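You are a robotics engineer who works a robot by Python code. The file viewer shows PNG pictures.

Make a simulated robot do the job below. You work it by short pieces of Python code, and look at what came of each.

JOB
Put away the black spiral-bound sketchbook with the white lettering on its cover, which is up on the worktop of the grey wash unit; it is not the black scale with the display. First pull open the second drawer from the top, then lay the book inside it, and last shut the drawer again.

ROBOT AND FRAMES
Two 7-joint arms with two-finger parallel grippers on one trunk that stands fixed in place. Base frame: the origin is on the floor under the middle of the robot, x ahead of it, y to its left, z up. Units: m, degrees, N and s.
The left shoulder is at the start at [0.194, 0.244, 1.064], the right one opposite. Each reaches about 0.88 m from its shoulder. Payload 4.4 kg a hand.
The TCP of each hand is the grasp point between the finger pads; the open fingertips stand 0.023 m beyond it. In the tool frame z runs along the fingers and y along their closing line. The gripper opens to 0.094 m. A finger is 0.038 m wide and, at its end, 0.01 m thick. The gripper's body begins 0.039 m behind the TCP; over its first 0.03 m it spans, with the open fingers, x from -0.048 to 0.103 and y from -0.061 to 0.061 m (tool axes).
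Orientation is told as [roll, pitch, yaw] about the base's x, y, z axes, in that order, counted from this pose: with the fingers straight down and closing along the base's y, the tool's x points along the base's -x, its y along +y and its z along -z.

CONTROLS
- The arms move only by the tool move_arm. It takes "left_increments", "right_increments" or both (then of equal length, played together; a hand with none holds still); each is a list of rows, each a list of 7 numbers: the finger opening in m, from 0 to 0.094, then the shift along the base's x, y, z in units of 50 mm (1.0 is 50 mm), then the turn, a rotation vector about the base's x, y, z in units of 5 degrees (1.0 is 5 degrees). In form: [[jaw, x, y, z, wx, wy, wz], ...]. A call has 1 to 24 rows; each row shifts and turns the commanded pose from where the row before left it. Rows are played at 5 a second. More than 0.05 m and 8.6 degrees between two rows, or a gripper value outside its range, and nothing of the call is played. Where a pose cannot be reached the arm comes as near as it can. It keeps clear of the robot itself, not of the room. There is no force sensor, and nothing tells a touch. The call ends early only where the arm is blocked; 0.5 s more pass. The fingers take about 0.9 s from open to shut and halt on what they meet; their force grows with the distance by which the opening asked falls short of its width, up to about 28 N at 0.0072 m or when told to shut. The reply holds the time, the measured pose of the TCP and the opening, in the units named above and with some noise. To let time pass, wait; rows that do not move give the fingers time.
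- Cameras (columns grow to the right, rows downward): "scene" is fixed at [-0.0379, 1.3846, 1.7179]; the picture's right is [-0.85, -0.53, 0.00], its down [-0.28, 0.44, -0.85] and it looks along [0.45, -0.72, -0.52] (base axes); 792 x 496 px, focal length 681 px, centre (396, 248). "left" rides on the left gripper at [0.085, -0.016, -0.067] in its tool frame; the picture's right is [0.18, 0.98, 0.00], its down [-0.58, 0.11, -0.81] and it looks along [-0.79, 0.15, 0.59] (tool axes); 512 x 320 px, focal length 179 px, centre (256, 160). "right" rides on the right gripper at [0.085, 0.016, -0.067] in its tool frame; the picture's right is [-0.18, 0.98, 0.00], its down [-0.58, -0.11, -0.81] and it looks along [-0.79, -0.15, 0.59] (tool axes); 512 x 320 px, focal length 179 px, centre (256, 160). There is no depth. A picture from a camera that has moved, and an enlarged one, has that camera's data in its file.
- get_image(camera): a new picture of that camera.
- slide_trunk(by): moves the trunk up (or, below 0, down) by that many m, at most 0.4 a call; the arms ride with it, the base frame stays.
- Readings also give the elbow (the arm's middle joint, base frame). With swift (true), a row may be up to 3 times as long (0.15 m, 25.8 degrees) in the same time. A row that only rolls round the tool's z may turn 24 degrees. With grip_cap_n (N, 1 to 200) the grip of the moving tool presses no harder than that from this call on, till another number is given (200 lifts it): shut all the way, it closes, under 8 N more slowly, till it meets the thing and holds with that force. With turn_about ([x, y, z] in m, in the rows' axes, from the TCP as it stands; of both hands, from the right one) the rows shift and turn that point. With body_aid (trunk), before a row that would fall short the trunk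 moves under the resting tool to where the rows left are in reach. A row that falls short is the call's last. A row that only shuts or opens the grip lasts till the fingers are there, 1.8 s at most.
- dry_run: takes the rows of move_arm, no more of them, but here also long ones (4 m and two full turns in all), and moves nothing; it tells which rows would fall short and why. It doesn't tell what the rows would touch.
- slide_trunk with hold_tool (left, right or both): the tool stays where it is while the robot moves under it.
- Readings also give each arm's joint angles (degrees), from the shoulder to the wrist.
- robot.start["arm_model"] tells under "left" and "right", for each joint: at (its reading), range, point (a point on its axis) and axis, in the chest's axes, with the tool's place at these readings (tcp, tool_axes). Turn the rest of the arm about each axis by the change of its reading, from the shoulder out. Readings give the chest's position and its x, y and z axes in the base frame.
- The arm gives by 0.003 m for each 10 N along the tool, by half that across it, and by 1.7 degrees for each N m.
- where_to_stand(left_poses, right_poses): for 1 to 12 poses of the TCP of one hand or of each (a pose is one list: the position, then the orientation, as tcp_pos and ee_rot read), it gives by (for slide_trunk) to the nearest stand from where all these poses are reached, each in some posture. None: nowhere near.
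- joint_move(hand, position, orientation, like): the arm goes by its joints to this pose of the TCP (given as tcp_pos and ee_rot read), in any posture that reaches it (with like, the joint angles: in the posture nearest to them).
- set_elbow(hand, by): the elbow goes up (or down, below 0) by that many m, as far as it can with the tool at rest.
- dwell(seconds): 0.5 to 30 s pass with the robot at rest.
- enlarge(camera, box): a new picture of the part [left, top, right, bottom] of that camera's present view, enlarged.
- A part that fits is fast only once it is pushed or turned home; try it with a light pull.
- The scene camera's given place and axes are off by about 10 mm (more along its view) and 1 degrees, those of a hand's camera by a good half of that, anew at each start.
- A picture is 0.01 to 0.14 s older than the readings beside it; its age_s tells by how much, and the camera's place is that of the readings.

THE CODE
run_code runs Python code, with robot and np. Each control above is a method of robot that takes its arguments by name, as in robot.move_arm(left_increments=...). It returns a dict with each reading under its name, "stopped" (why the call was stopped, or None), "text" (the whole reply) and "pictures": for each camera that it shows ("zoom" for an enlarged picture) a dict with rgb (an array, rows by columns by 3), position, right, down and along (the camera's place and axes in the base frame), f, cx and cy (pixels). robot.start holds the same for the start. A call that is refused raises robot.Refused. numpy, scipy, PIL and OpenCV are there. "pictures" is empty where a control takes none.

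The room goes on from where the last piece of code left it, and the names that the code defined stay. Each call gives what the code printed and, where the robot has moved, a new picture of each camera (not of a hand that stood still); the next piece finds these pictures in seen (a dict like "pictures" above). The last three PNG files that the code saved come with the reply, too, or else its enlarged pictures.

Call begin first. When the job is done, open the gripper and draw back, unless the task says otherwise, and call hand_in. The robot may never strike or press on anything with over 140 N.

Request:
begin()

```text
The code runs in /workdir/runs/start0.
time_s: 0.0
left_tcp_pos: [0.3799, 0.4977, 1.0936]
left_ee_rot: [0.0, 0.1, 0.0]
left_width: 0.094
left_joint angles: [-33.7, 75.0, 102.5, 128.7, 115.5, -115.2, 25.3]
left_elbow: [0.0906, 0.6015, 1.0927]
right_tcp_pos: [0.4551, 0.0567, 1.1665]
right_ee_rot: [-0.1, 0.0, 0.1]
right_width: 0.0941
right_joint angles: [137.6, 32.0, -44.8, 114.3, 117.8, -114.2, 122.3]
right_elbow: [0.5988, -0.2206, 1.1747]
trunk travel left (down, up): [-0.075, 0.313]
chest position: [0.1857, 0.0006, 1.0666]
chest axes: [[0.8014, 0.0, -0.5981], [0.0, 1.0, 0.0], [0.5981, 0.0, 0.8014]]
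at 0 s; pictures: scene, right, left
```

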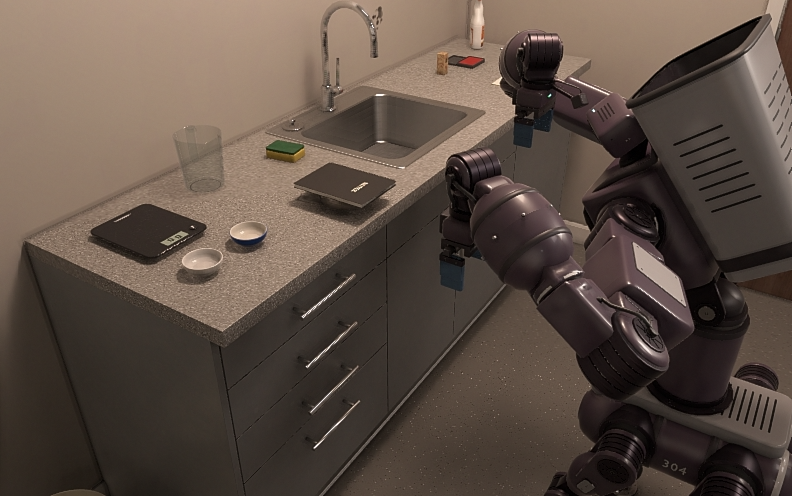

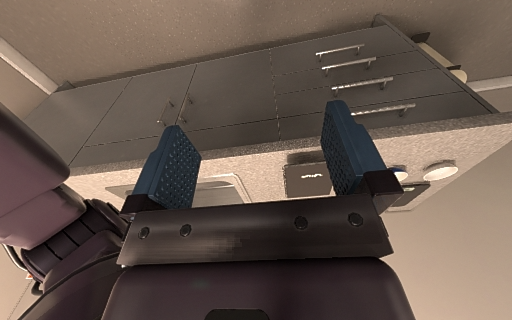

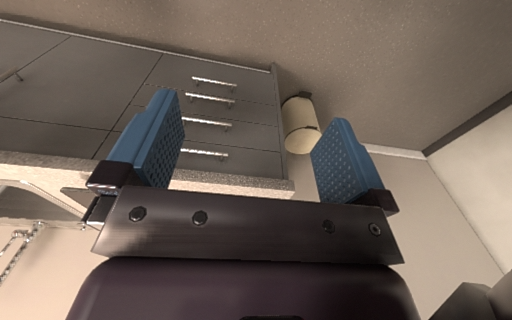

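```python
import json
s=robot.start
print(s.keys())
for k,v in s['pictures'].items():
    print(k,{a:b for a,b in v.items() if a!='rgb'})
print(s['arm_model'])
r=robot.enlarge(camera='scene',box=[270,140,420,234])
r2=robot.enlarge(camera='scene',box=[200,210,460,490])
r3=robot.enlarge(camera='right',box=[260,135,360,205])
print(r['text'])
```

```text
dict_keys(['stopped', 'text', 'time_s', 'left_tcp_pos', 'left_ee_rot', 'left_width', 'left_joint angles', 'left_elbow', 'right_tcp_pos', 'right_ee_rot', 'right_width', 'right_joint angles', 'right_elbow', 'trunk travel left (down, up)', 'chest position', 'chest axes', 'pictures', 'arm_model'])
scene {'position': array([-0.0379,  1.3846,  1.7179]), 'right': array([-0.847 , -0.5316,  0.    ]), 'down': array([-0.2783,  0.4435, -0.852 ]), 'along': array([ 0.4529, -0.7216, -0.5236]), 'f': 681.4, 'cx': 396.0, 'cy': 248.0, 'age_s': 0.031}
right {'position': array([0.372 , 0.0741, 1.2335]), 'right': array([1.844e-01, 9.828e-01, 1.000e-04]), 'down': array([ 0.5822, -0.1093,  0.8057]), 'along': array([ 0.7919, -0.1485, -0.5924]), 'f': 178.8, 'cx': 256.0, 'cy': 160.0, 'age_s': 0.019}
left {'position': array([0.2967, 0.4825, 1.1616]), 'right': array([-0.1845,  0.9829,  0.0017]), 'down': array([0.5802, 0.1075, 0.8073]), 'along': array([ 0.7932,  0.1499, -0.5901]), 'f': 178.8, 'cx': 256.0, 'cy': 160.0, 'age_s': 0.042}
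{'left': {'at': [-33.66, 75.03, 102.48, 128.71, 115.46, -115.17, 25.29], 'range': [[-66.0, 170.0], [-23.0, 147.0], [-147.0, 147.0], [2.0, 144.0], [-164.0, 164.0], [-115.0, 115.0], [-172.0, 172.0]], 'point': [[0.02, 0.1708, 0.0], [0.0079, 0.2437, 0.0035], [-0.0252, 0.3492, -0.0159], [-0.0937, 0.6037, -0.032], [-0.0511, 0.5893, 0.0739], [0.0433, 0.4984, 0.2691], [0.0762, 0.4985, 0.225]], 'axis': [[0.0, -0.9553, -0.2955], [0.8324, 0.1638, -0.5294], [0.2949, -0.9397, 0.173], [0.9141, 0.2248, -0.3374], [-0.4015, 0.3866, -0.8303], [-0.3421, -0.9042, -0.2555], [-0.5981, -0.0002, 0.8014]], 'slides': [False, False, False, False, False, False, False], 'tcp': [0.1402, 0.4985, 0.1392], 'tool_axes': [[-0.8014, -0.0002, -0.5981], [-0.0002, 1.0, 0.0], [0.5981, 0.0002, -0.8014]]}, 'right': {'at': [137.62, 32.04, -44.76, 114.33, 117.77, -114.17, 122.29], 'range': [[-66.0, 170.0], [-23.0, 147.0], [-147.0, 147.0], [2.0, 144.0], [-164.0, 164.0], [-115.0, 115.0], [-172.0, 172.0]], 'point': [[0.02, -0.1708, 0.0], [0.0347, -0.2336, 0.0363], [0.1079, -0.2374, 0.1214], [0.2659, -0.2199, 0.3322], [0.2092, -0.1248, 0.3632], [0.0598, 0.0565, 0.3719], [0.0926, 0.0565, 0.3278]], 'axis': [[0.0, -0.9553, 0.2955], [0.7387, -0.1992, -0.6439], [0.6515, -0.0339, 0.7579], [-0.6428, -0.5552, 0.5278], [-0.6355, 0.7712, 0.0372], [0.6779, 0.5343, 0.505], [0.5974, 0.0, -0.8019]], 'slides': [False, False, False, False, False, False, False], 'tcp': [0.1566, 0.0565, 0.242], 'tool_axes': [[-0.8019, -0.0001, -0.5974], [-0.0001, 1.0, -0.0001], [0.5974, 0.0, -0.8019]]}}
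5.28 times; it has an f, cx and cy of its own
at 0 s; pictures: 002_zoom.png, 003_zoom.png, 004_zoom.png
```

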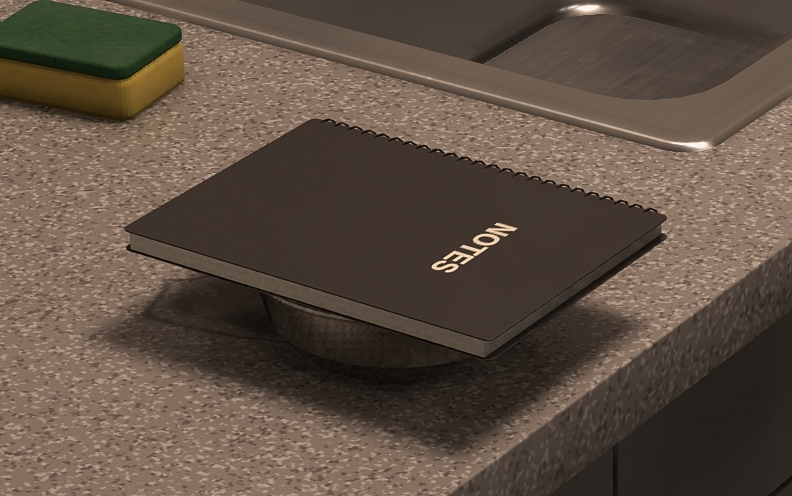

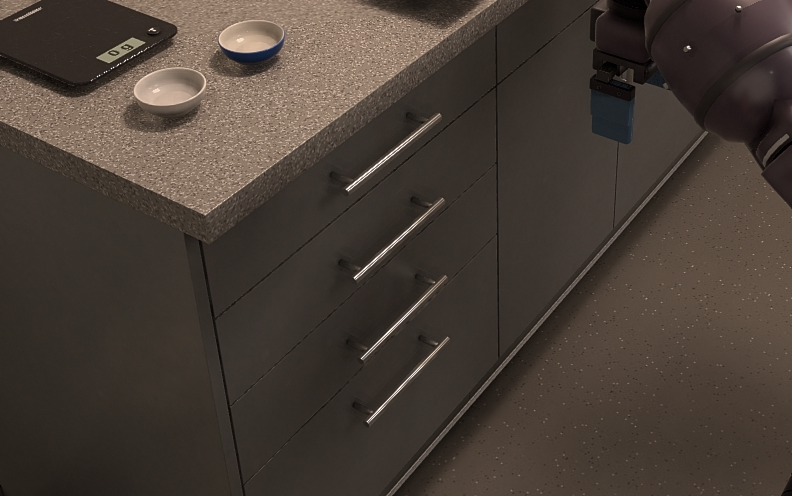

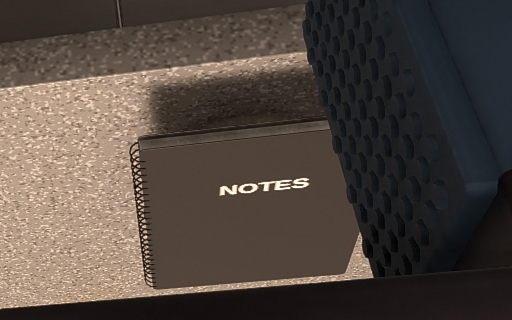

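```python
from PIL import Image
from scipy.spatial.transform import Rotation as Rot
np.set_printoptions(precision=4,suppress=True)
def ray(p,u,v):
    d=np.array(p['along'])+(u-p['cx'])/p['f']*np.array(p['right'])+(v-p['cy'])/p['f']*np.array(p['down'])
    return np.array(p['position']),d/np.linalg.norm(d)
def tri(*obs):
    A=np.zeros((3,3));b=np.zeros(3);rs=[]
    for p,u,v in obs:
        o,d=ray(p,u,v);M=np.eye(3)-np.outer(d,d);A+=M;b+=M@o;rs.append((o,M))
    x=np.linalg.solve(A,b)
    return x,[round(float(np.linalg.norm(M@(x-o))),4) for o,M in rs]
def onplane(p,u,v,ax,val):
    o,d=ray(p,u,v);return o+d*(val-o[ax])/d[ax]
def proj(p,x):
    e=np.array(x)-np.array(p['position']);z=e@p['along']
    return np.array([p['cx']+p['f']*(e@p['right'])/z,p['cy']+p['f']*(e@p['down'])/z])
z1=r['pictures']['zoom'];z2=r2['pictures']['zoom'];z3=r3['pictures']['zoom']
P0=s['pictures']
print('B',tri((z1,667,215),(z3,140,149)))
print('A',tri((z1,315,119),(z3,153,288)))
print('D',tri((z1,124,228),(z3,345,273)))
print('h2 left end',tri((z2,355,279),(P0['left'],231,124),(P0['right'],393,79)))
print('h2 right end',tri((z2,443,200),(P0['right'],332,89)))
print('h1 left end',tri((z2,347,190),(P0['left'],228,155),(P0['right'],414,105)))
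print('h3 left end',tri((z2,361,360),(P0['left'],235,102),(P0['right'],376,58)))
print('h3 r end',tri((z2,446,277),(P0['left'],186,95),(P0['right'],322,69)))
print('h4 left end',tri((z2,367,424),(P0['left'],237,86),(P0['right'],363,45)))
print('h4 r end',tri((z2,448,338),(P0['left'],192,78),(P0['right'],316,54)))
print('corner',tri((z2,207,215),(P0['left'],294,193)))
r4=robot.enlarge(camera='left',box=[150,50,310,200])
r5=robot.enlarge(camera='right',box=[260,10,510,166])
```

```text
B (array([0.7816, 0.0759, 0.9652]), [0.0016, 0.0016])
A (array([0.9913, 0.0743, 0.9619]), [0.0033, 0.0033])
D (array([0.9934, 0.2214, 0.9613]), [0.0037, 0.0037])
h2 left end (array([0.7791, 0.4742, 0.6484]), [0.0017, 0.0034, 0.0019])
h2 right end (array([0.7788, 0.2736, 0.6505]), [0.0013, 0.0013])
h1 left end (array([0.7809, 0.4737, 0.7928]), [0.0028, 0.0046, 0.0032])
h3 left end (array([0.7799, 0.477 , 0.5024]), [0.0026, 0.0053, 0.004])
h3 r end (array([0.7824, 0.2735, 0.5022]), [0.0038, 0.0052, 0.0026])
h4 left end (array([0.7831, 0.4754, 0.3724]), [0.0036, 0.0081, 0.0055])
h4 r end (array([0.7802, 0.2734, 0.3769]), [0.0021, 0.004, 0.0023])
corner (array([0.7806, 0.6969, 0.9107]), [0.003, 0.003])
at 0 s; pictures: 005_zoom.png, 006_zoom.png
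```

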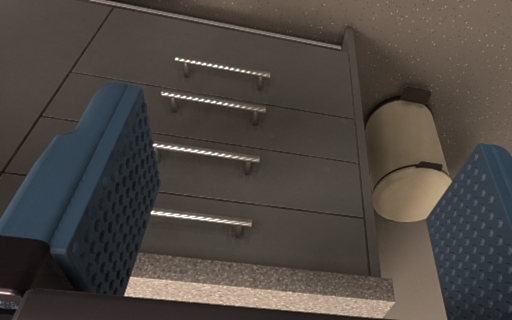

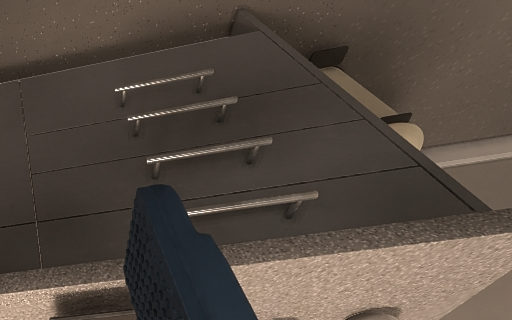

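```python
R0=np.diag([-1.,1,-1])
def e2R(e): return Rot.from_euler('xyz',e,degrees=True).as_matrix()@R0
def R2e(R): return Rot.from_matrix(R@R0).as_euler('xyz',degrees=True)
def mkR(az,tilt,s):
    # fingers point along azimuth az, tilted down by tilt; closing line in the vertical plane; s=+1: tool y up
    a,t=np.radians([az,tilt])
    z=np.array([np.cos(a)*np.cos(t),np.sin(a)*np.cos(t),-np.sin(t)])
    y=s*np.array([np.cos(a)*np.sin(t),np.sin(a)*np.sin(t),np.cos(t)])
    return np.column_stack([np.cross(y,z),y,z])
ST=dict(s)
def upd(r):
    for k,v in r.items():
        if k not in('pictures',): ST[k]=v
    return r
def pose(h): return np.array(ST[h+'_tcp_pos']),e2R(ST[h+'_ee_rot'])
AM=s['arm_model']
def fk(h,q,chest=None):
    m=AM[h];R=np.eye(3);t=np.zeros(3);pts=[]
    for i in range(7):
        p=np.array(m['point'][i]);a=np.array(m['axis'][i]);a=a/np.linalg.norm(a)
        pts.append(R@p+t)
        Ri=Rot.from_rotvec(a*np.radians(q[i]-m['at'][i])).as_matrix()
        t=t+R@(p-Ri@p);R=R@Ri
    tcp=R@np.array(m['tcp'])+t;Rt=R@np.array(m['tool_axes']).T
    cp,C=chest if chest else (np.array(ST['chest position']),np.array(ST['chest axes']).T)
    return cp+C@tcp,C@Rt,[cp+C@p for p in pts]
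for h in('left','right'):
    a,b,c=fk(h,ST[h+'_joint angles']);print(a,R2e(b),c[3])
from scipy.optimize import least_squares
def ik(h,p,R,q0,chest=None,w=0.002):
    lo,hi=np.array(AM[h]['range']).T
    q0=np.clip(q0,lo+1,hi-1)
    def f(q):
        a,b,_=fk(h,q,chest)
        return np.r_[(a-p)*100,Rot.from_matrix(b@R.T).as_rotvec()*20,w*(q-q0)]
    o=least_squares(f,q0,bounds=(lo+.5,hi-.5))
    return o.x,np.linalg.norm(o.fun[:6])
def rows_to(p0,Ra,p1,Rb,jaw,step=0.03,ang=6.,n=None):
    d=np.array(p1)-p0;w=Rot.from_matrix(Rb@Ra.T).as_rotvec(degrees=True)
    if n is None:n=int(max(1,np.ceil(np.linalg.norm(d)/step),np.ceil(np.linalg.norm(w)/ang)))
    return [[float(jaw)]+list(map(float,d/n/0.05))+list(map(float,w/n/5))]*n
def show(h):
    print(h,ST[h+'_tcp_pos'],ST[h+'_ee_rot'],'w',ST[h+'_width'],'q',ST[h+'_joint angles'],'elb',ST[h+'_elbow'],'stop',ST['stopped'])
def play(h,rows,**kw):
    for i in range(0,len(rows),24):
        r=upd(robot.move_arm(**{h+'_increments':rows[i:i+24]},**kw))
        if r['stopped']:
            print(r['text']);break
    show(h);return r
def go(h,p,R=None,jaw=None,step=0.03,ang=6.,**kw):
    p0,Ra=pose(h)
    if R is None:R=Ra
    if jaw is None:jaw=JAW[h]
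    JAW[h]=jaw
    return play(h,rows_to(p0,Ra,p,R,jaw,step,ang),**kw)
JAW={'left':.094,'right':.094}
def dry(h,*wps):
    p0,Ra=pose(h);rows=[]
    for p,R in wps:
        rows+=rows_to(p0,Ra,p,R,JAW[h],0.1,20);p0,Ra=np.array(p),R
    r=robot.dry_run(**{h+'_increments':rows});print(len(rows),r['text']);return r
for sg in(1,-1):
  for tilt in (0,20,35):
    print('sg',sg,'tilt',tilt)
    dry('left',([0.66,0.374,0.68],mkR(0,tilt,sg)),([0.78,0.374,0.65],mkR(0,tilt,sg)),([0.42,0.374,0.65],mkR(0,tilt,sg)))
```

```text
[0.381  0.4992 1.0943] [-0.0127  0.0548  0.0479] [0.0912 0.6042 1.0971]
[0.456  0.0572 1.1666] [-0.0854  0.1015  0.0097] [ 0.5975 -0.2191  1.1736]
sg 1 tilt 0
13 left hand would fall short: row 2, 3, 4, 5, 6, 7, 8, 9, 10, 11, 12, 13 (row 2: joint 4 at its end (1 is at the shoulder); short by 0.017 m and 4.0 degrees; another posture of the arm reaches the last pose; with body_aid the robot looks for a place from which the rows are in reach)
sg 1 tilt 20
12 left hand would fall short: row 3, 7, 8, 9, 10, 11, 12 (row 3: joint 1, 4 at its end (1 is at the shoulder); short by 0.06 m and 13.0 degrees; another posture of the arm reaches the last pose; with body_aid the robot looks for a place from which the rows are in reach)
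sg 1 tilt 35
12 left hand would fall short: row 8, 9, 12 (row 8: joint 1, 2 at its end (1 is at the shoulder); short by 0.037 m and 0.0 degrees; another posture of the arm reaches the last pose; with body_aid the robot looks for a place from which the rows are in reach)
sg -1 tilt 0
13 every row is in reach
sg -1 tilt 20
12 every row is in reach
sg -1 tilt 35
12 every row is in reach
at 0 s; pictures: scene
```

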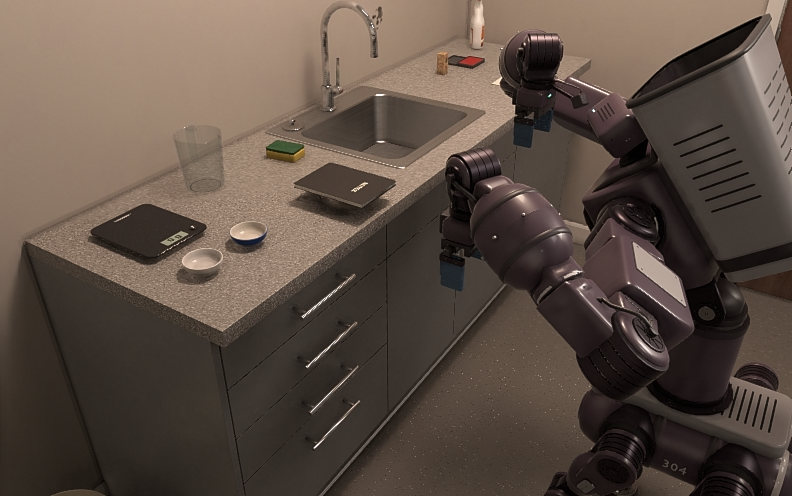

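```python
Rh=mkR(0,15,-1)
dry('left',([0.63,0.374,0.69],Rh),([0.78,0.374,0.65],Rh),([0.40,0.374,0.65],Rh))
r=go('left',[0.63,0.374,0.69],Rh,jaw=0.094)
print(r['text'])
```

```text
12 every row is in reach
left [0.6321, 0.3742, 0.6893] [-75.1, -0.1, 89.9] w 0.094 q [17.3, 22.1, 12.1, 115.3, 14.6, -23.1, 98.1] elb [0.1286, 0.3838, 0.7077] stop None
time_s: 4.3
left_tcp_pos: [0.6321, 0.3742, 0.6893]
left_ee_rot: [-75.1, -0.1, 89.9]
left_width: 0.094
left_joint angles: [17.3, 22.1, 12.1, 115.3, 14.6, -23.1, 98.1]
left_elbow: [0.1286, 0.3838, 0.7077]
right_tcp_pos: [0.4548, 0.057, 1.1668]
right_ee_rot: [-0.1, 0.0, 0.1]
right_width: 0.0941
right_joint angles: [137.2, 32.1, -44.9, 114.4, 117.6, -114.0, 122.1]
right_elbow: [0.5991, -0.2221, 1.1717]
left joints allow a turn about the tool's z of: [360.0, -90.0]
trunk travel left (down, up): [-0.075, 0.313]
chest position: [0.1849, 0.0009, 1.0681]
chest axes: [[0.805, -0.0002, -0.5933], [0.0001, 1.0, -0.0003], [0.5933, 0.0002, 0.805]]
at 4 s; pictures: scene, left
```

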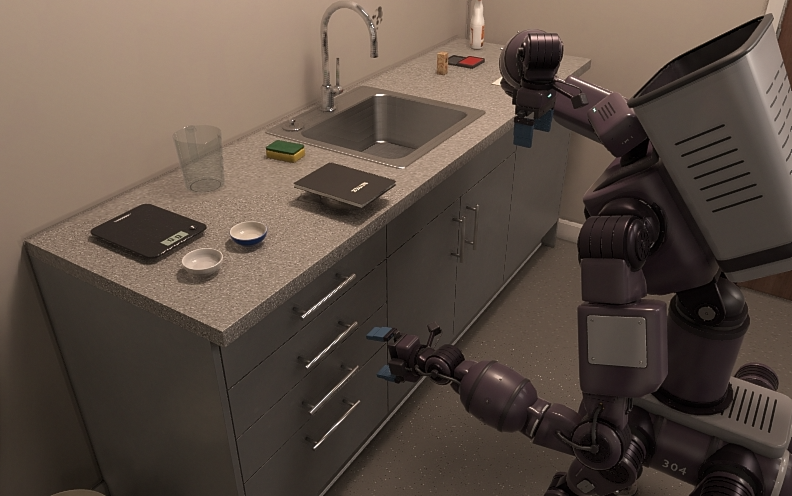

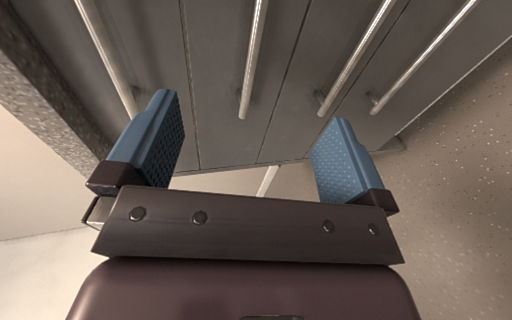

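```python
La=r['pictures']['left']; Sa=r['pictures']['scene']
print(proj(La,[0.779,0.474,0.649]),proj(La,[0.779,0.374,0.649]))
za=robot.enlarge(camera='left',box=[190,40,330,140])['pictures']['zoom']
r=go('left',[0.71,0.40,0.665],Rh)
Lb=r['pictures']['left']
print(proj(Lb,[0.779,0.474,0.649]),proj(Lb,[0.779,0.374,0.649]))
zb=robot.enlarge(camera='left',box=[190,40,330,140])['pictures']['zoom']
zs=robot.enlarge(camera='scene',box=[270,290,430,400])['pictures']['zoom']
```

```text
Traceback (most recent call last):
  File "code5", line 2, in <module>
    La=r['pictures']['left']; Sa=r['pictures']['scene']
       ~~~~~~~~~~~~~^^^^^^^^
KeyError: 'left'
at 4 s; pictures: none, as the robot has not moved
```

```python
def pic(c): return robot.get_image(camera=c)['pictures'][c]
def zoom(c,box): return robot.enlarge(camera=c,box=box)['pictures']['zoom']
La=pic('left')
print(proj(La,[0.779,0.474,0.649]),proj(La,[0.779,0.374,0.649]))
za=zoom('left',[190,40,330,140])
r=go('left',[0.71,0.40,0.665],Rh)
Lb=pic('left')
print(proj(Lb,[0.779,0.474,0.649]),proj(Lb,[0.779,0.374,0.649]))
zb=zoom('left',[190,60,330,160])
zs=zoom('scene',[270,290,430,400])
```

```text
[245.0636 115.9906] [257.2049  46.1511]
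left [0.7115, 0.4016, 0.6648] [-75.1, 0.1, 90.4] w 0.094 q [28.2, 26.9, 11.0, 100.4, 17.3, -19.6, 97.9] elb [0.2085, 0.4043, 0.7089] stop None
[240.7511 145.1226] [257.3404  55.1252]
at 5 s; pictures: scene, left, 018_zoom.png, 021_zoom.png, 022_zoom.png
```

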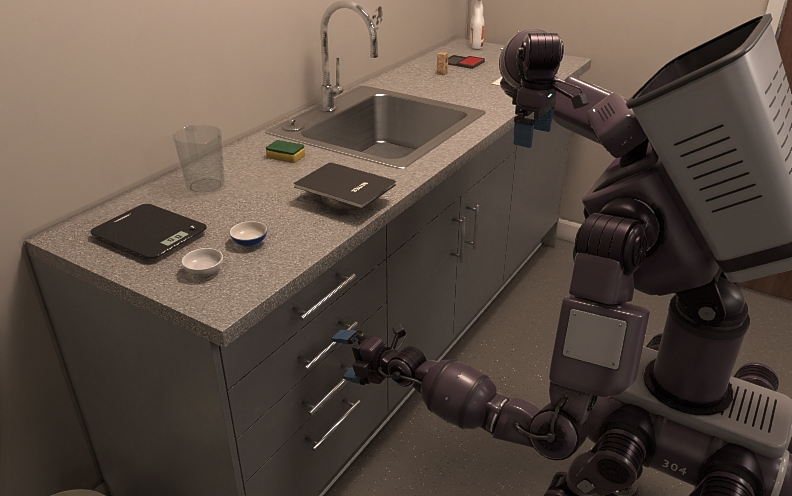

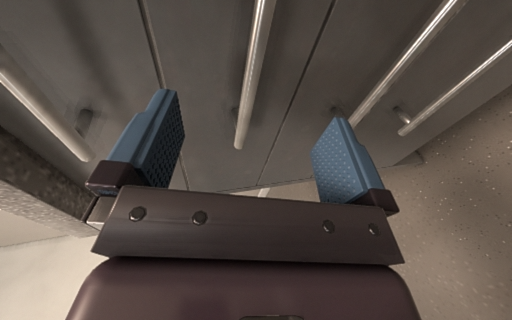

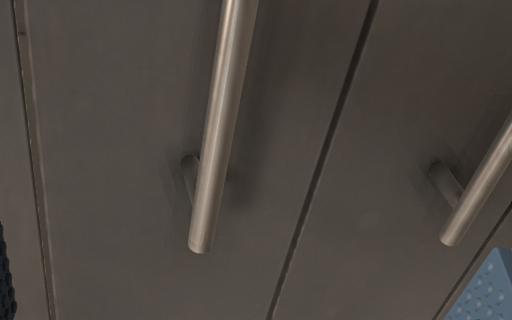

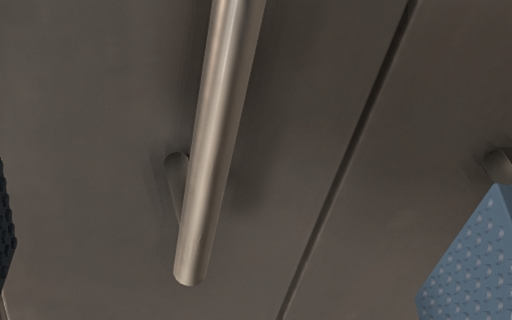

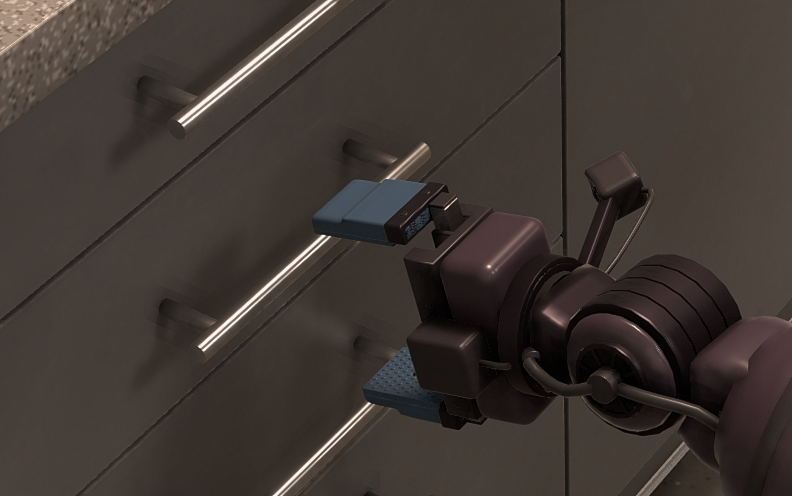

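```python
print('end',tri((za,199,246),(zb,188,276),(zs,203,351)))
print('end (hand only)',tri((za,199,246),(zb,188,276),(r4['pictures']['zoom'],259,160)))
print('post base',tri((za,192,164),(zb,177,163),(zs,166,308)))
print('post base hand',tri((za,192,164),(zb,177,163),(r4['pictures']['zoom'],247,171)))
print('tips in scene',proj(zs,pose('left')[0]+pose('left')[1]@[0,-0.052,0.023]),proj(zs,pose('left')[0]+pose('left')[1]@[0,0.052,0.023]))
for u,v in [(238,0),(220,100)]: print(onplane(zb,u,v,0,0.78))
for u,v in [(412,0),(285,320)]: print('gap low',onplane(zb,u,v,0,0.812))
for u,v in [(140,0),(165,85)]: print('gap up',onplane(Lb,u,v,0,0.812))
```

```text
end (array([0.7775, 0.4746, 0.6522]), [0.0016, 0.0008, 0.0013])
end (hand only) (array([0.7796, 0.4773, 0.6513]), [0.0019, 0.0007, 0.0018])
post base (array([0.8167, 0.4564, 0.6499]), [0.0013, 0.0006, 0.0014])
post base hand (array([0.8148, 0.4562, 0.6496]), [0.0023, 0.0018, 0.0038])
tips in scene [328.525  206.3855] [378.345  371.2486]
[0.78   0.378  0.6502]
[0.78   0.404  0.6503]
gap low [0.812  0.3898 0.5828]
gap low [0.812  0.5621 0.58  ]
gap up [0.812  0.3612 0.7216]
gap up [0.812  0.4205 0.7188]
at 5 s; pictures: none, as the robot has not moved
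```

```python
r=go('left',[0.74,0.375,0.661],Rh,jaw=0.042,step=0.012)
r=go('left',[0.778,0.375,0.6513],Rh,step=0.01)
zb=zoom('left',[176,40,336,190])
zs=zoom('scene',[280,295,400,385])
```

```text
left [0.7372, 0.3743, 0.662] [-75.0, 0.1, 89.7] w 0.0418 q [32.7, 24.0, 10.1, 97.6, 14.9, -20.7, 96.6] elb [0.233, 0.3788, 0.7002] stop None
left [0.7795, 0.3746, 0.6532] [-75.1, 0.1, 89.7] w 0.0418 q [38.6, 25.5, 8.5, 89.7, 14.5, -18.5, 97.6] elb [0.2749, 0.3791, 0.7042] stop None
at 8 s; pictures: scene, left, 026_zoom.png, 027_zoom.png
```

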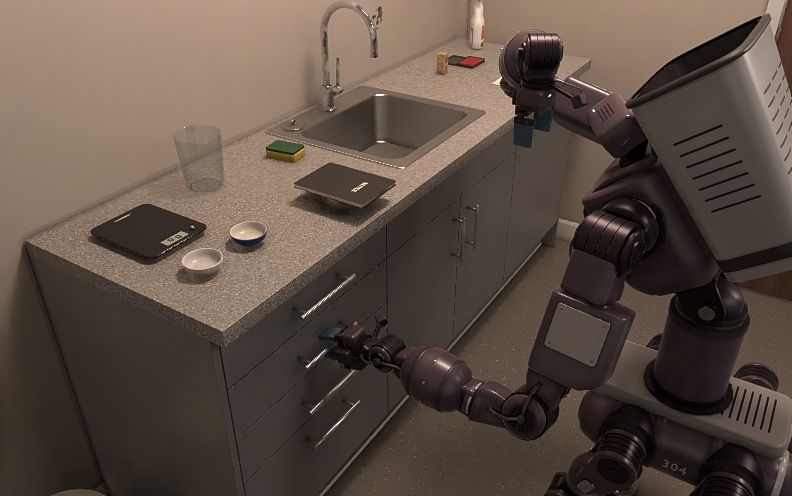

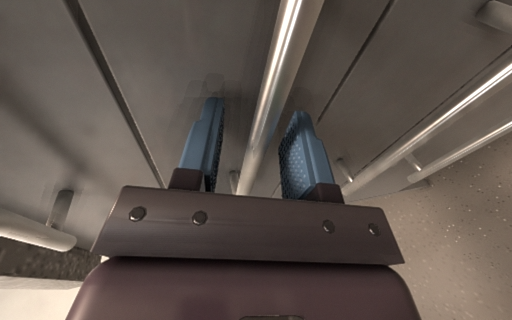

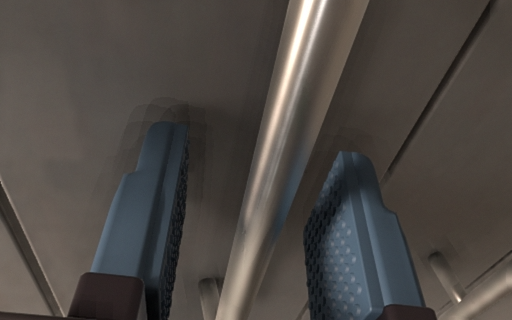

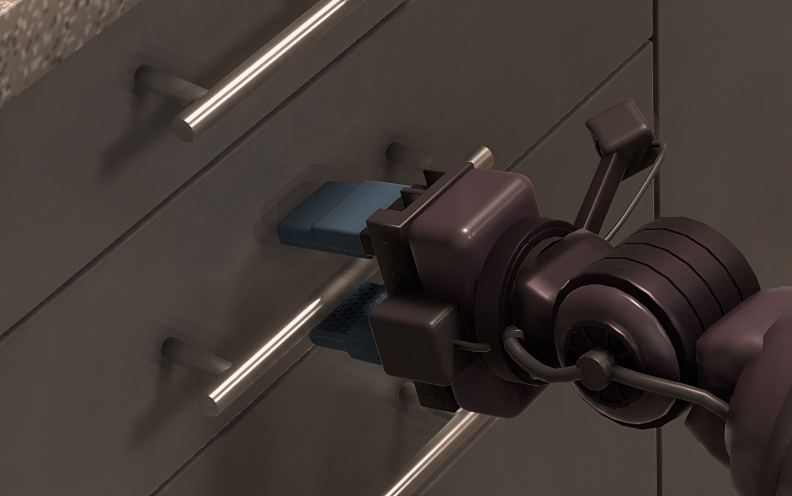

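```python
JAW['left']=0.0
r=play('left',[[0.042,0,0,-0.04,0,0,0],[0,0,0,0,0,0,0],[0,0,0,0,0,0,0]])
r=play('left',[[0,-0.1,0,0,0,0,0]]*4+[[0,-0.2,0,0,0,0,0]]*4)
```

```text
left [0.7799, 0.3758, 0.6513] [-75.0, -0.2, 90.2] w 0.0117 q [38.7, 24.9, 9.0, 89.5, 13.8, -18.6, 97.3] elb [0.2749, 0.3781, 0.7007] stop None
left [0.7202, 0.3752, 0.653] [-75.1, -0.2, 90.3] w 0.0117 q [30.4, 22.8, 10.4, 98.9, 13.9, -19.4, 96.7] elb [0.2158, 0.3757, 0.6971] stop None
at 11 s; pictures: scene, left
```

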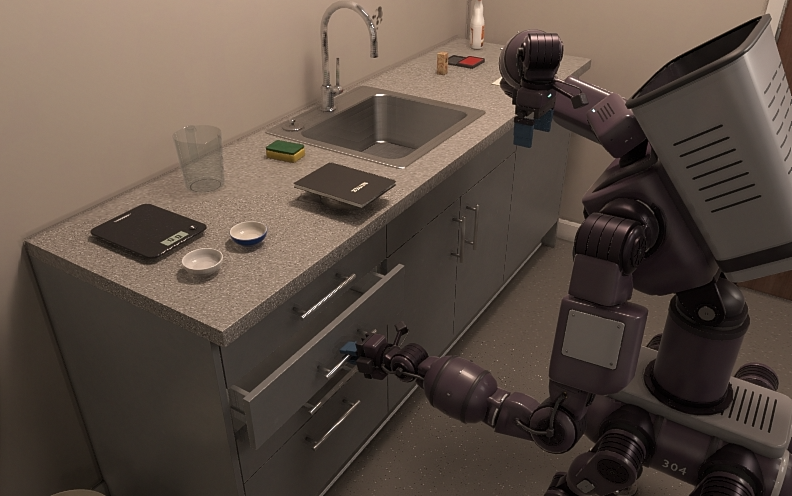

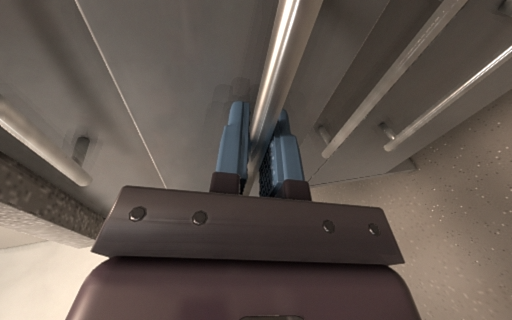

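```python
r=play('left',[[0,-0.3,0,0,0,0,0]]*12)
```

```text
left [0.5406, 0.3761, 0.6518] [-75.2, 0.0, 90.2] w 0.0117 q [4.0, 18.9, 10.5, 118.8, 13.9, -12.4, 97.0] elb [0.0389, 0.3689, 0.7411] stop None
at 14 s; pictures: scene, left
```

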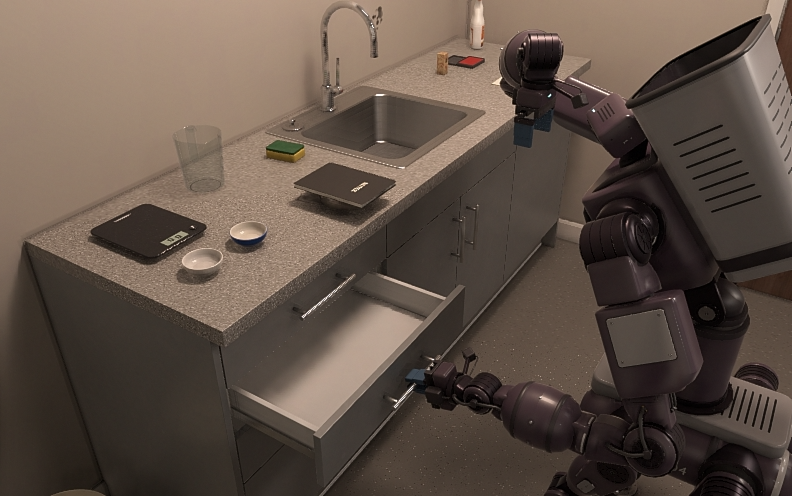

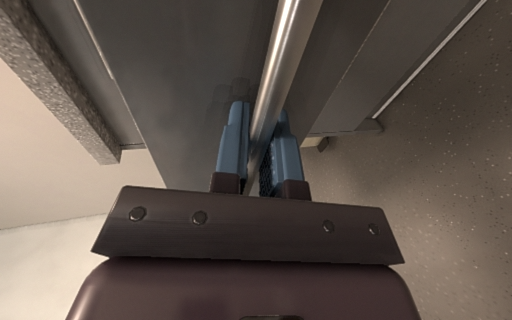

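```python
for i in range(3):
    x0=pose('left')[0][0]
    r=play('left',[[0,-0.15,0,0,0,0,0]]*4)
    dx=x0-pose('left')[0][0];print(dx)
    if dx<0.027 or r['stopped']:break
zs=zoom('scene',[210,250,530,496])
```

```text
left [0.5105, 0.3748, 0.6525] [-75.2, 0.0, 90.2] w 0.0117 q [-0.5, 18.4, 10.2, 120.8, 14.4, -9.9, 96.6] elb [0.015, 0.3685, 0.7518] stop None
0.030100000000000016
left [0.4819, 0.3748, 0.6531] [-75.0, 0.0, 90.4] w 0.0117 q [-4.9, 18.0, 9.7, 122.5, 14.9, -7.1, 96.2] elb [-0.0137, 0.3655, 0.7712] stop None
0.02859999999999996
left [0.4511, 0.3753, 0.6521] [-75.0, 0.0, 90.4] w 0.0117 q [-9.7, 17.6, 9.1, 123.9, 15.4, -3.6, 95.6] elb [-0.0394, 0.3605, 0.7908] stop None
0.030799999999999994
at 18 s; pictures: scene, left, 037_zoom.png
```

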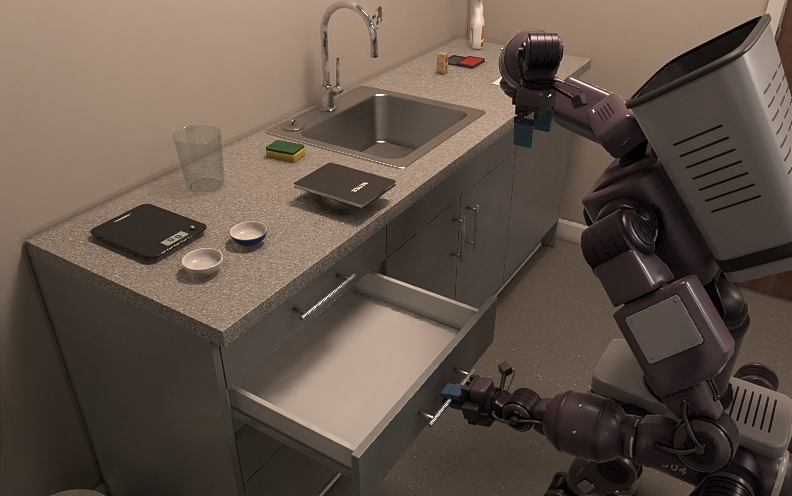

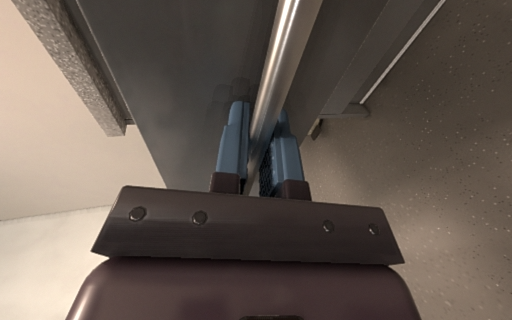

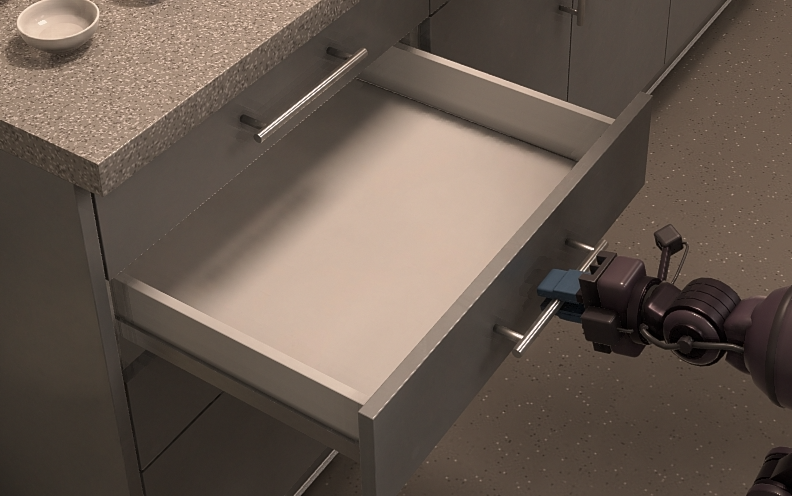

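```python
zd=zs
r=play('left',[[0.045,0,0,0,0,0,0]]*2);JAW['left']=0.045
r=go('left',[0.39,0.375,0.668],Rh,step=0.015)
print('front top corners',onplane(zd,651,95,0,0.487),onplane(zd,640,92,0,0.505),onplane(zd,372,417,0,0.487),onplane(zd,360,411,0,0.505))
w=onplane(zd,611,125,0,0.505);print('far wall top inner',w,onplane(zd,616,120,0,0.505))
print('near wall',onplane(zd,360,404,0,0.505),onplane(zd,366,396,0,0.505))
print('floor',onplane(zd,577,161,1,w[1]),onplane(zd,360,80,1,w[1]))
rng=np.random.default_rng(0)
def postures(h,p,R,n=25):
    lo,hi=np.array(AM[h]['range']).T;out=[]
    for i in range(n):
        q,e=ik(h,np.array(p),R,rng.uniform(lo,hi),w=0.0005)
        if e<0.1: out.append((np.min(np.minimum(q-lo,hi-q)),q))
    out.sort(key=lambda a:-a[0]);return out
for sg in (1,-1):
    print('sg',sg)
    for p,R in [([0.795,0.149,0.957],mkR(0,0,sg)),([0.66,0.42,0.68],mkR(90,25,sg))]:
        for m,q in postures('right',p,R)[:4]: print(round(m),q.round(0),fk('right',q)[2][3])
        print()
```

```text
left [0.4492, 0.3734, 0.6507] [-74.7, 0.1, 90.3] w 0.0448 q [-9.8, 17.7, 9.0, 123.8, 15.5, -3.8, 95.7] elb [-0.039, 0.3623, 0.7919] stop None
left [0.3901, 0.3773, 0.6685] [-75.2, -0.2, 89.8] w 0.0448 q [-19.8, 18.5, 8.2, 127.7, 16.7, 2.9, 95.5] elb [-0.0889, 0.3629, 0.843] stop None
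front top corners [0.487  0.0754 0.7207] [0.505  0.0679 0.7139] [0.487  0.6807 0.7247] [0.505  0.6749 0.7163]
far wall top inner [0.505  0.1494 0.7143] [0.505  0.1356 0.7131]
near wall [0.505  0.6744 0.7252] [0.505  0.6646 0.7267]
floor [0.5472 0.1494 0.6413] [0.8795 0.1494 0.641 ]
sg 1
22 [ 90.   9. -45.  87. 142.  76. -24.] [ 0.5274 -0.1598  0.8392]
16 [ 79.  -7. -26.  86. 126.  61. -40.] [ 0.4487 -0.0916  0.788 ]
10 [ 96.  14. -53.  87. -32. -81. 162.] [ 0.5525 -0.1774  0.8709]
9 [ 96.  15. -54.  87. -31. -81. 163.] [ 0.5551 -0.1791  0.8749]


sg -1
33 [ 97.  15. -55.  87. -31. -82. -16.] [ 0.5573 -0.1805  0.8783]
33 [ 98.  15. -56.  87. -30. -82. -16.] [ 0.5593 -0.1817  0.8815]
29 [103.  19. -63.  87. -24. -86.  -9.] [ 0.5774 -0.1912  0.9158]
26 [ 86.   3. -38.  87. -45. -71. -31.] [ 0.4986 -0.1369  0.8132]
at 20 s; pictures: scene, left
```

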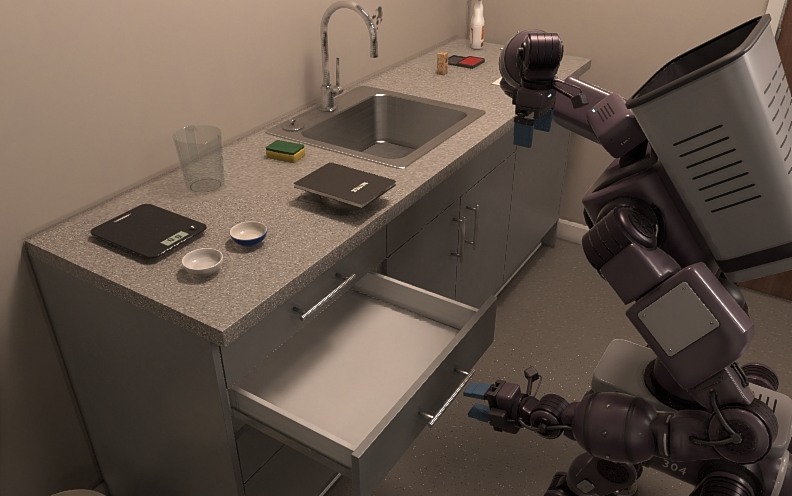

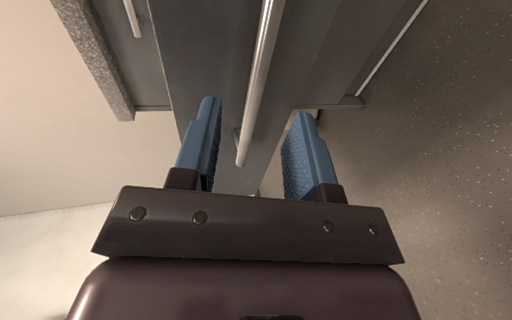

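```python
Ra_=pic('right')
zr=zoom('right',[250,0,512,164])
zd2=zoom('scene',[340,255,510,361])
zd3=zoom('scene',[215,370,385,476])
```

```text
at 20 s; pictures: 043_zoom.png, 044_zoom.png, 045_zoom.png
```

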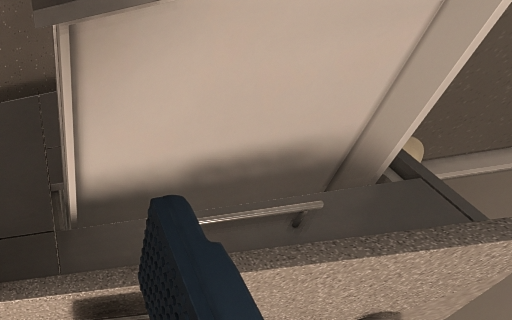

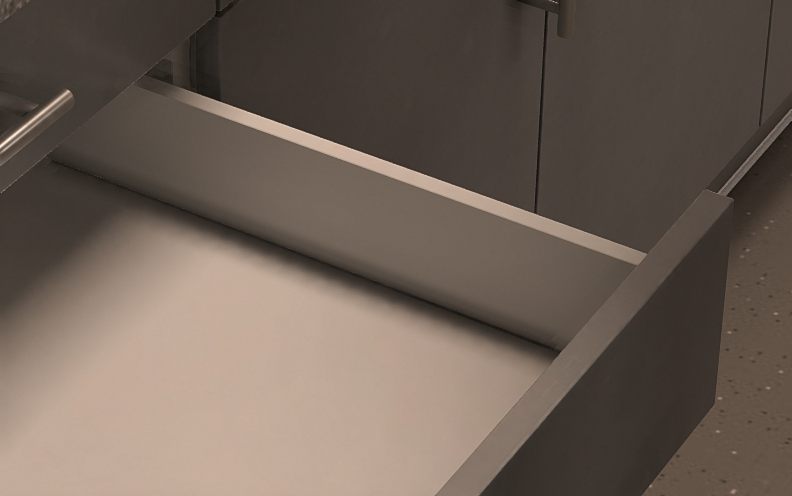

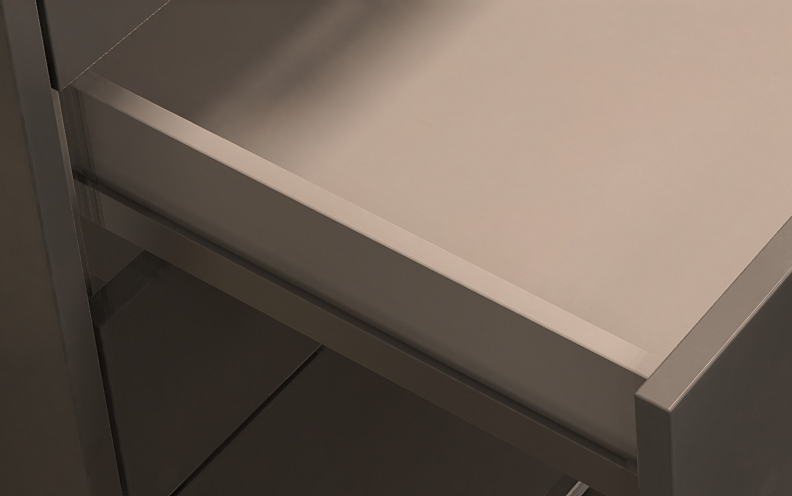

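```python
def xline(*obs):
    # line parallel to x seen in several cameras -> (y,z)
    A=[];b=[]
    for p,u,v in obs:
        o,d=ray(p,u,v);n=np.array([d[2],-d[1]]);n/=np.linalg.norm(n);A.append(n);b.append(n@o[1:])
    x=np.linalg.lstsq(np.array(A),np.array(b),rcond=None)[0];return x,np.array(A)@x-b
print('far wall top inner',xline((zd2,637,265),(zd2,140,86),(zr,68,26),(zr,76,220)))
print('far wall floor',xline((zd2,557,352),(zd2,55,162),(zr,73,26),(zr,77,200)))
print('near wall top inner',xline((zd3,660,358),(zd3,130,94),(zr,503,0),(zr,379,180)))
print('near wall floor (sym)',onplane(zr,445,0,1,0.65),onplane(zr,326,188,1,0.65))
for h,azs,y in(('left',(-90,-60,-45,0),0.36),('right',(90,60,45),0.32)):
  for az in azs:
    for sg in (1,-1):
        R=mkR(az,25,sg);p=[0.66-0.08*np.cos(np.radians(az)),y,0.68]
        o=postures(h,p,R,12)
        print(h,az,sg,[(round(m),q.round(0).tolist()) for m,q in o[:2]])
for sg in (1,-1):
    o=postures('left',[0.795,0.149,0.957],mkR(0,0,sg),15)
    print('left grasp',sg,[(round(m),q.round(0).tolist()) for m,q in o[:3]])
```

```text
far wall top inner (array([0.1154, 0.6885]), array([ 0.0006, -0.0006,  0.0011, -0.0011]))
far wall floor (array([0.1261, 0.6199]), array([ 0.0006, -0.0005,  0.0027, -0.0027]))
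near wall top inner (array([0.6341, 0.686 ]), array([-0.0002,  0.0002, -0.0034,  0.0034]))
near wall floor (sym) [0.6182 0.65   0.5861] [0.9304 0.65   0.5794]
left -90 1 [(52, [57.0, 76.0, -50.0, 80.0, -26.0, 63.0, -24.0]), (37, [42.0, 58.0, -11.0, 79.0, -58.0, 78.0, -7.0])]
left -90 -1 [(29, [42.0, 50.0, 1.0, 79.0, 111.0, -86.0, -2.0]), (8, [59.0, 77.0, -52.0, 80.0, 156.0, -62.0, -25.0])]
left -60 1 [(44, [22.0, 51.0, 5.0, 100.0, -71.0, 52.0, 14.0]), (43, [38.0, 85.0, -42.0, 101.0, 0.0, 28.0, -36.0])]
left -60 -1 [(40, [28.0, 29.0, 23.0, 100.0, 89.0, -75.0, 18.0]), (21, [102.0, 88.0, -126.0, 101.0, -126.0, -41.0, -79.0])]
left -45 1 [(36, [21.0, 79.0, -23.0, 108.0, 3.0, 11.0, -37.0]), (35, [24.0, 82.0, -29.0, 109.0, 24.0, 12.0, -56.0])]
left -45 -1 [(35, [38.0, 89.0, -49.0, 109.0, 56.0, 19.0, 96.0]), (34, [45.0, 91.0, -59.0, 110.0, 63.0, 22.0, 91.0])]
left 0 1 [(20, [10.0, 41.0, -1.0, 124.0, -9.0, -34.0, -41.0]), (20, [10.0, 42.0, -2.0, 124.0, -10.0, -34.0, -40.0])]
left 0 -1 [(20, [10.0, 36.0, 2.0, 124.0, -4.0, -33.0, 129.0]), (20, [10.0, 43.0, -3.0, 124.0, -11.0, -34.0, 143.0])]
right 90 1 [(30, [96.0, 7.0, -76.0, 55.0, 118.0, -20.0, 25.0]), (24, [85.0, 1.0, -53.0, 54.0, 87.0, -33.0, 32.0])]
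right 90 -1 [(30, [98.0, 7.0, -81.0, 55.0, -53.0, 17.0, 21.0]), (24, [85.0, 1.0, -52.0, 54.0, -93.0, 33.0, 32.0])]
right 60 1 [(25, [77.0, 2.0, -61.0, 73.0, 3.0, -31.0, 124.0]), (23, [88.0, 6.0, -75.0, 73.0, -3.0, -31.0, 149.0])]
right 60 -1 [(30, [91.0, 7.0, -79.0, 73.0, -4.0, -31.0, -24.0]), (18, [67.0, -5.0, -46.0, 72.0, 8.0, -32.0, -82.0])]
right 45 1 [(20, [78.0, 0.0, -68.0, 74.0, -17.0, -46.0, 152.0]), (18, [69.0, -5.0, -55.0, 74.0, -20.0, -42.0, 136.0])]
right 45 -1 [(27, [99.0, 4.0, -92.0, 75.0, -10.0, -51.0, 2.0]), (26, [89.0, 3.0, -81.0, 75.0, -13.0, -49.0, -12.0])]
left grasp 1 [(27, [61.0, 20.0, -8.0, 117.0, -20.0, -56.0, -59.0]), (27, [62.0, 22.0, -10.0, 117.0, -20.0, -57.0, -56.0]), (27, [62.0, 25.0, -12.0, 117.0, -20.0, -58.0, -52.0])]
left grasp -1 [(27, [64.0, 32.0, -17.0, 117.0, -20.0, -60.0, 136.0]), (25, [134.0, 65.0, -115.0, 119.0, -8.0, -81.0, -146.0]), (18, [124.0, 67.0, -103.0, 119.0, -10.0, -80.0, -154.0])]
at 20 s; pictures: none, as the robot has not moved
```

```python
for sg in (-1,1):
    print('sg',sg)
    dry('right',([0.66,0.149,0.99],mkR(0,0,sg)),([0.795,0.149,0.957],mkR(0,0,sg)))
    dry('right',([0.66,0.149,0.99],mkR(0,0,sg)),([0.795,0.149,0.957],mkR(0,0,sg)),([0.72,0.149,1.0],mkR(0,0,sg)),([0.62,0.3,1.0],mkR(90,10,sg)),([0.62,0.35,0.68],mkR(90,25,sg)))
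    for p,R in [([0.66,0.149,0.98],mkR(0,0,sg)),([0.62,0.36,0.68],mkR(90,25,sg)),([0.62,0.33,0.665],mkR(90,45,sg))]:
        for m,q in postures('right',p,R,15)[:3]: print(round(m),q.round(0),fk('right',q)[2][3])
        print()
print(robot.where_to_stand(right_poses=[[0.795,0.149,0.957]+list(R2e(mkR(0,0,-1))),[0.62,0.38,0.66]+list(R2e(mkR(90,25,-1))),[0.62,0.40,0.65]+list(R2e(mkR(90,45,-1)))])['text'])
```

```text
sg -1
8 every row is in reach
18 every row is in reach
12 [ 95.  14. -61. 108. 146. 103. 157.] [ 0.5479 -0.1744  0.8643]
4 [ 166.    8. -127.  108. -136.   94. -121.] [ 0.5018 -0.0469  1.2665]
2 [ 125.   22.  -89.  108.   -0. -113.   13.] [ 0.6061 -0.1728  1.0524]

25 [106.   2. -96.  54. -14.   8.  -3.] [ 0.5397 -0.0877  0.9017]
25 [  96.    2.  -78.   54.  109.  -16. -145.] [ 0.5166 -0.1007  0.8544]
23 [ 114.    0. -111.   54.   52.   12.  -53.] [ 0.5467 -0.0664  0.9405]

27 [ 100.    4.  -80.   59. -104.   33.   71.] [ 0.5327 -0.1068  0.8741]
27 [ 112.    4. -100.   59.   98.  -19. -107.] [ 0.5558 -0.0867  0.9377]
25 [  92.    2.  -67.   59.   66.  -41. -114.] [ 0.5067 -0.1075  0.8372]

sg 1
9 every row is in reach
19 every row is in reach
24 [ 82.   4. -49. 107. 133.  91. -37.] [ 0.4806 -0.1426  0.7927]
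19 [ 87.   8. -53. 108. -42. -96. 149.] [ 0.5101 -0.1578  0.8183]
19 [ 74.  -4. -42. 107. -54. -81. 136.] [ 0.4283 -0.1123  0.7625]

24 [  98.    2.  -82.   54.  -64.   14. -148.] [ 0.5224 -0.0994  0.8635]
21 [  87.   -2.  -60.   54.  -95.   27. -141.] [ 0.4803 -0.0979  0.8132]
21 [ 120.   -2. -122.   54.   76.   18.  115.] [ 0.5441 -0.0454  0.9672]

28 [ 107.    5.  -91.   59.  -94.   25. -106.] [ 0.5482 -0.0988  0.9082]
28 [104.   5. -87.  59.  83. -28.  73.] [ 0.5439 -0.1022  0.8969]
27 [109.   4. -95.  59.  90. -23.  74.] [ 0.5519 -0.0946  0.9199]

by: None
at 20 s; pictures: scene
```

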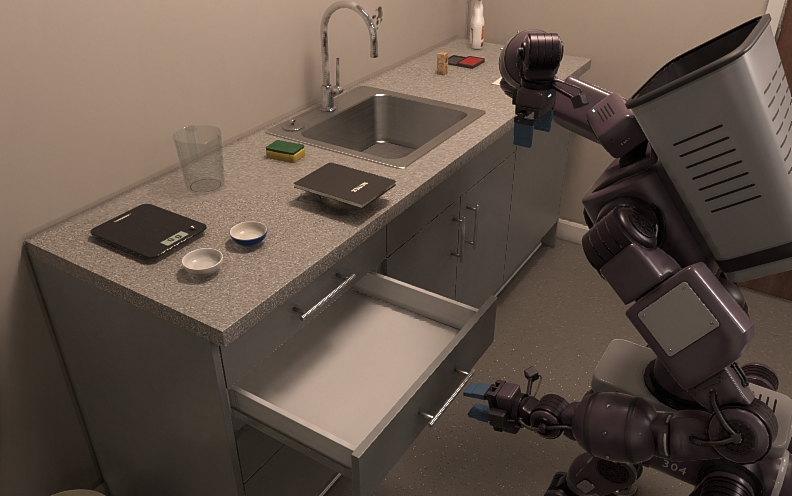

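```python
Rb=mkR(0,0,-1)
dry('right',([0.68,0.149,1.02],Rb),([0.795,0.149,0.957],Rb))
r=go('right',[0.68,0.149,1.02],Rb,jaw=0.094,step=0.025,ang=5.5)
Rp1=pic('right')
```

```text
8 every row is in reach
right [0.6783, 0.1486, 1.0193] [-89.8, 0.2, 90.0] w 0.0941 q [157.7, 18.0, -116.3, 106.6, 33.9, -98.5, 44.7] elb [0.5456, -0.1103, 1.2473] stop None
at 25 s; pictures: scene, right
```

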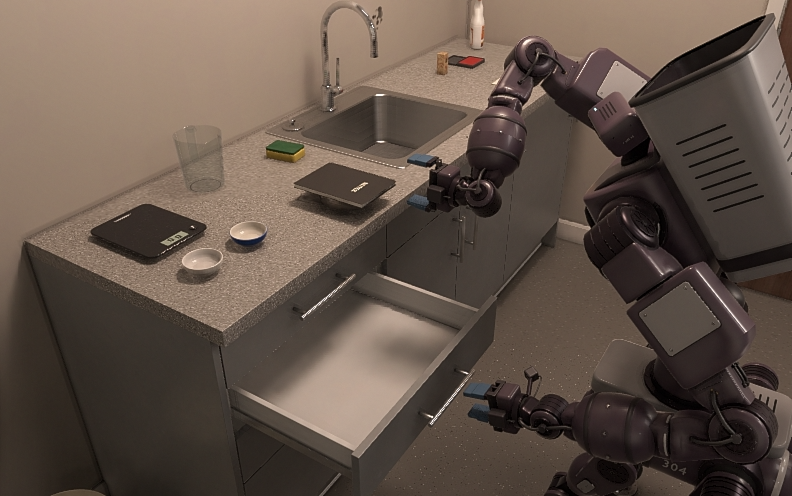

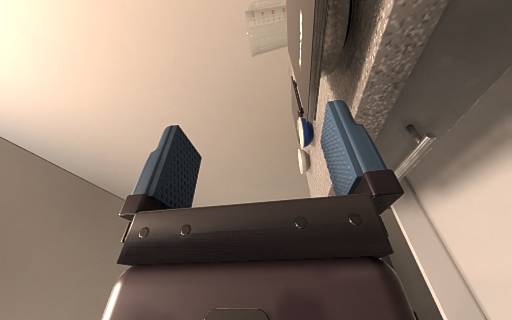

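```python
zp1=zoom('right',[250,0,450,125])
r=go('right',[0.715,0.149,0.957],Rb,step=0.015)
Rp2=pic('right')
zp2=zoom('right',[180,0,380,160])
zs=zoom('scene',[290,140,480,259])
```

```text
right [0.7165, 0.1505, 0.9557] [-90.2, -0.4, 90.1] w 0.0941 q [151.1, 14.8, -121.0, 99.2, 28.6, -96.0, 47.3] elb [0.5631, -0.0975, 1.1987] stop None
at 26 s; pictures: scene, right, 056_zoom.png, 059_zoom.png, 060_zoom.png
```

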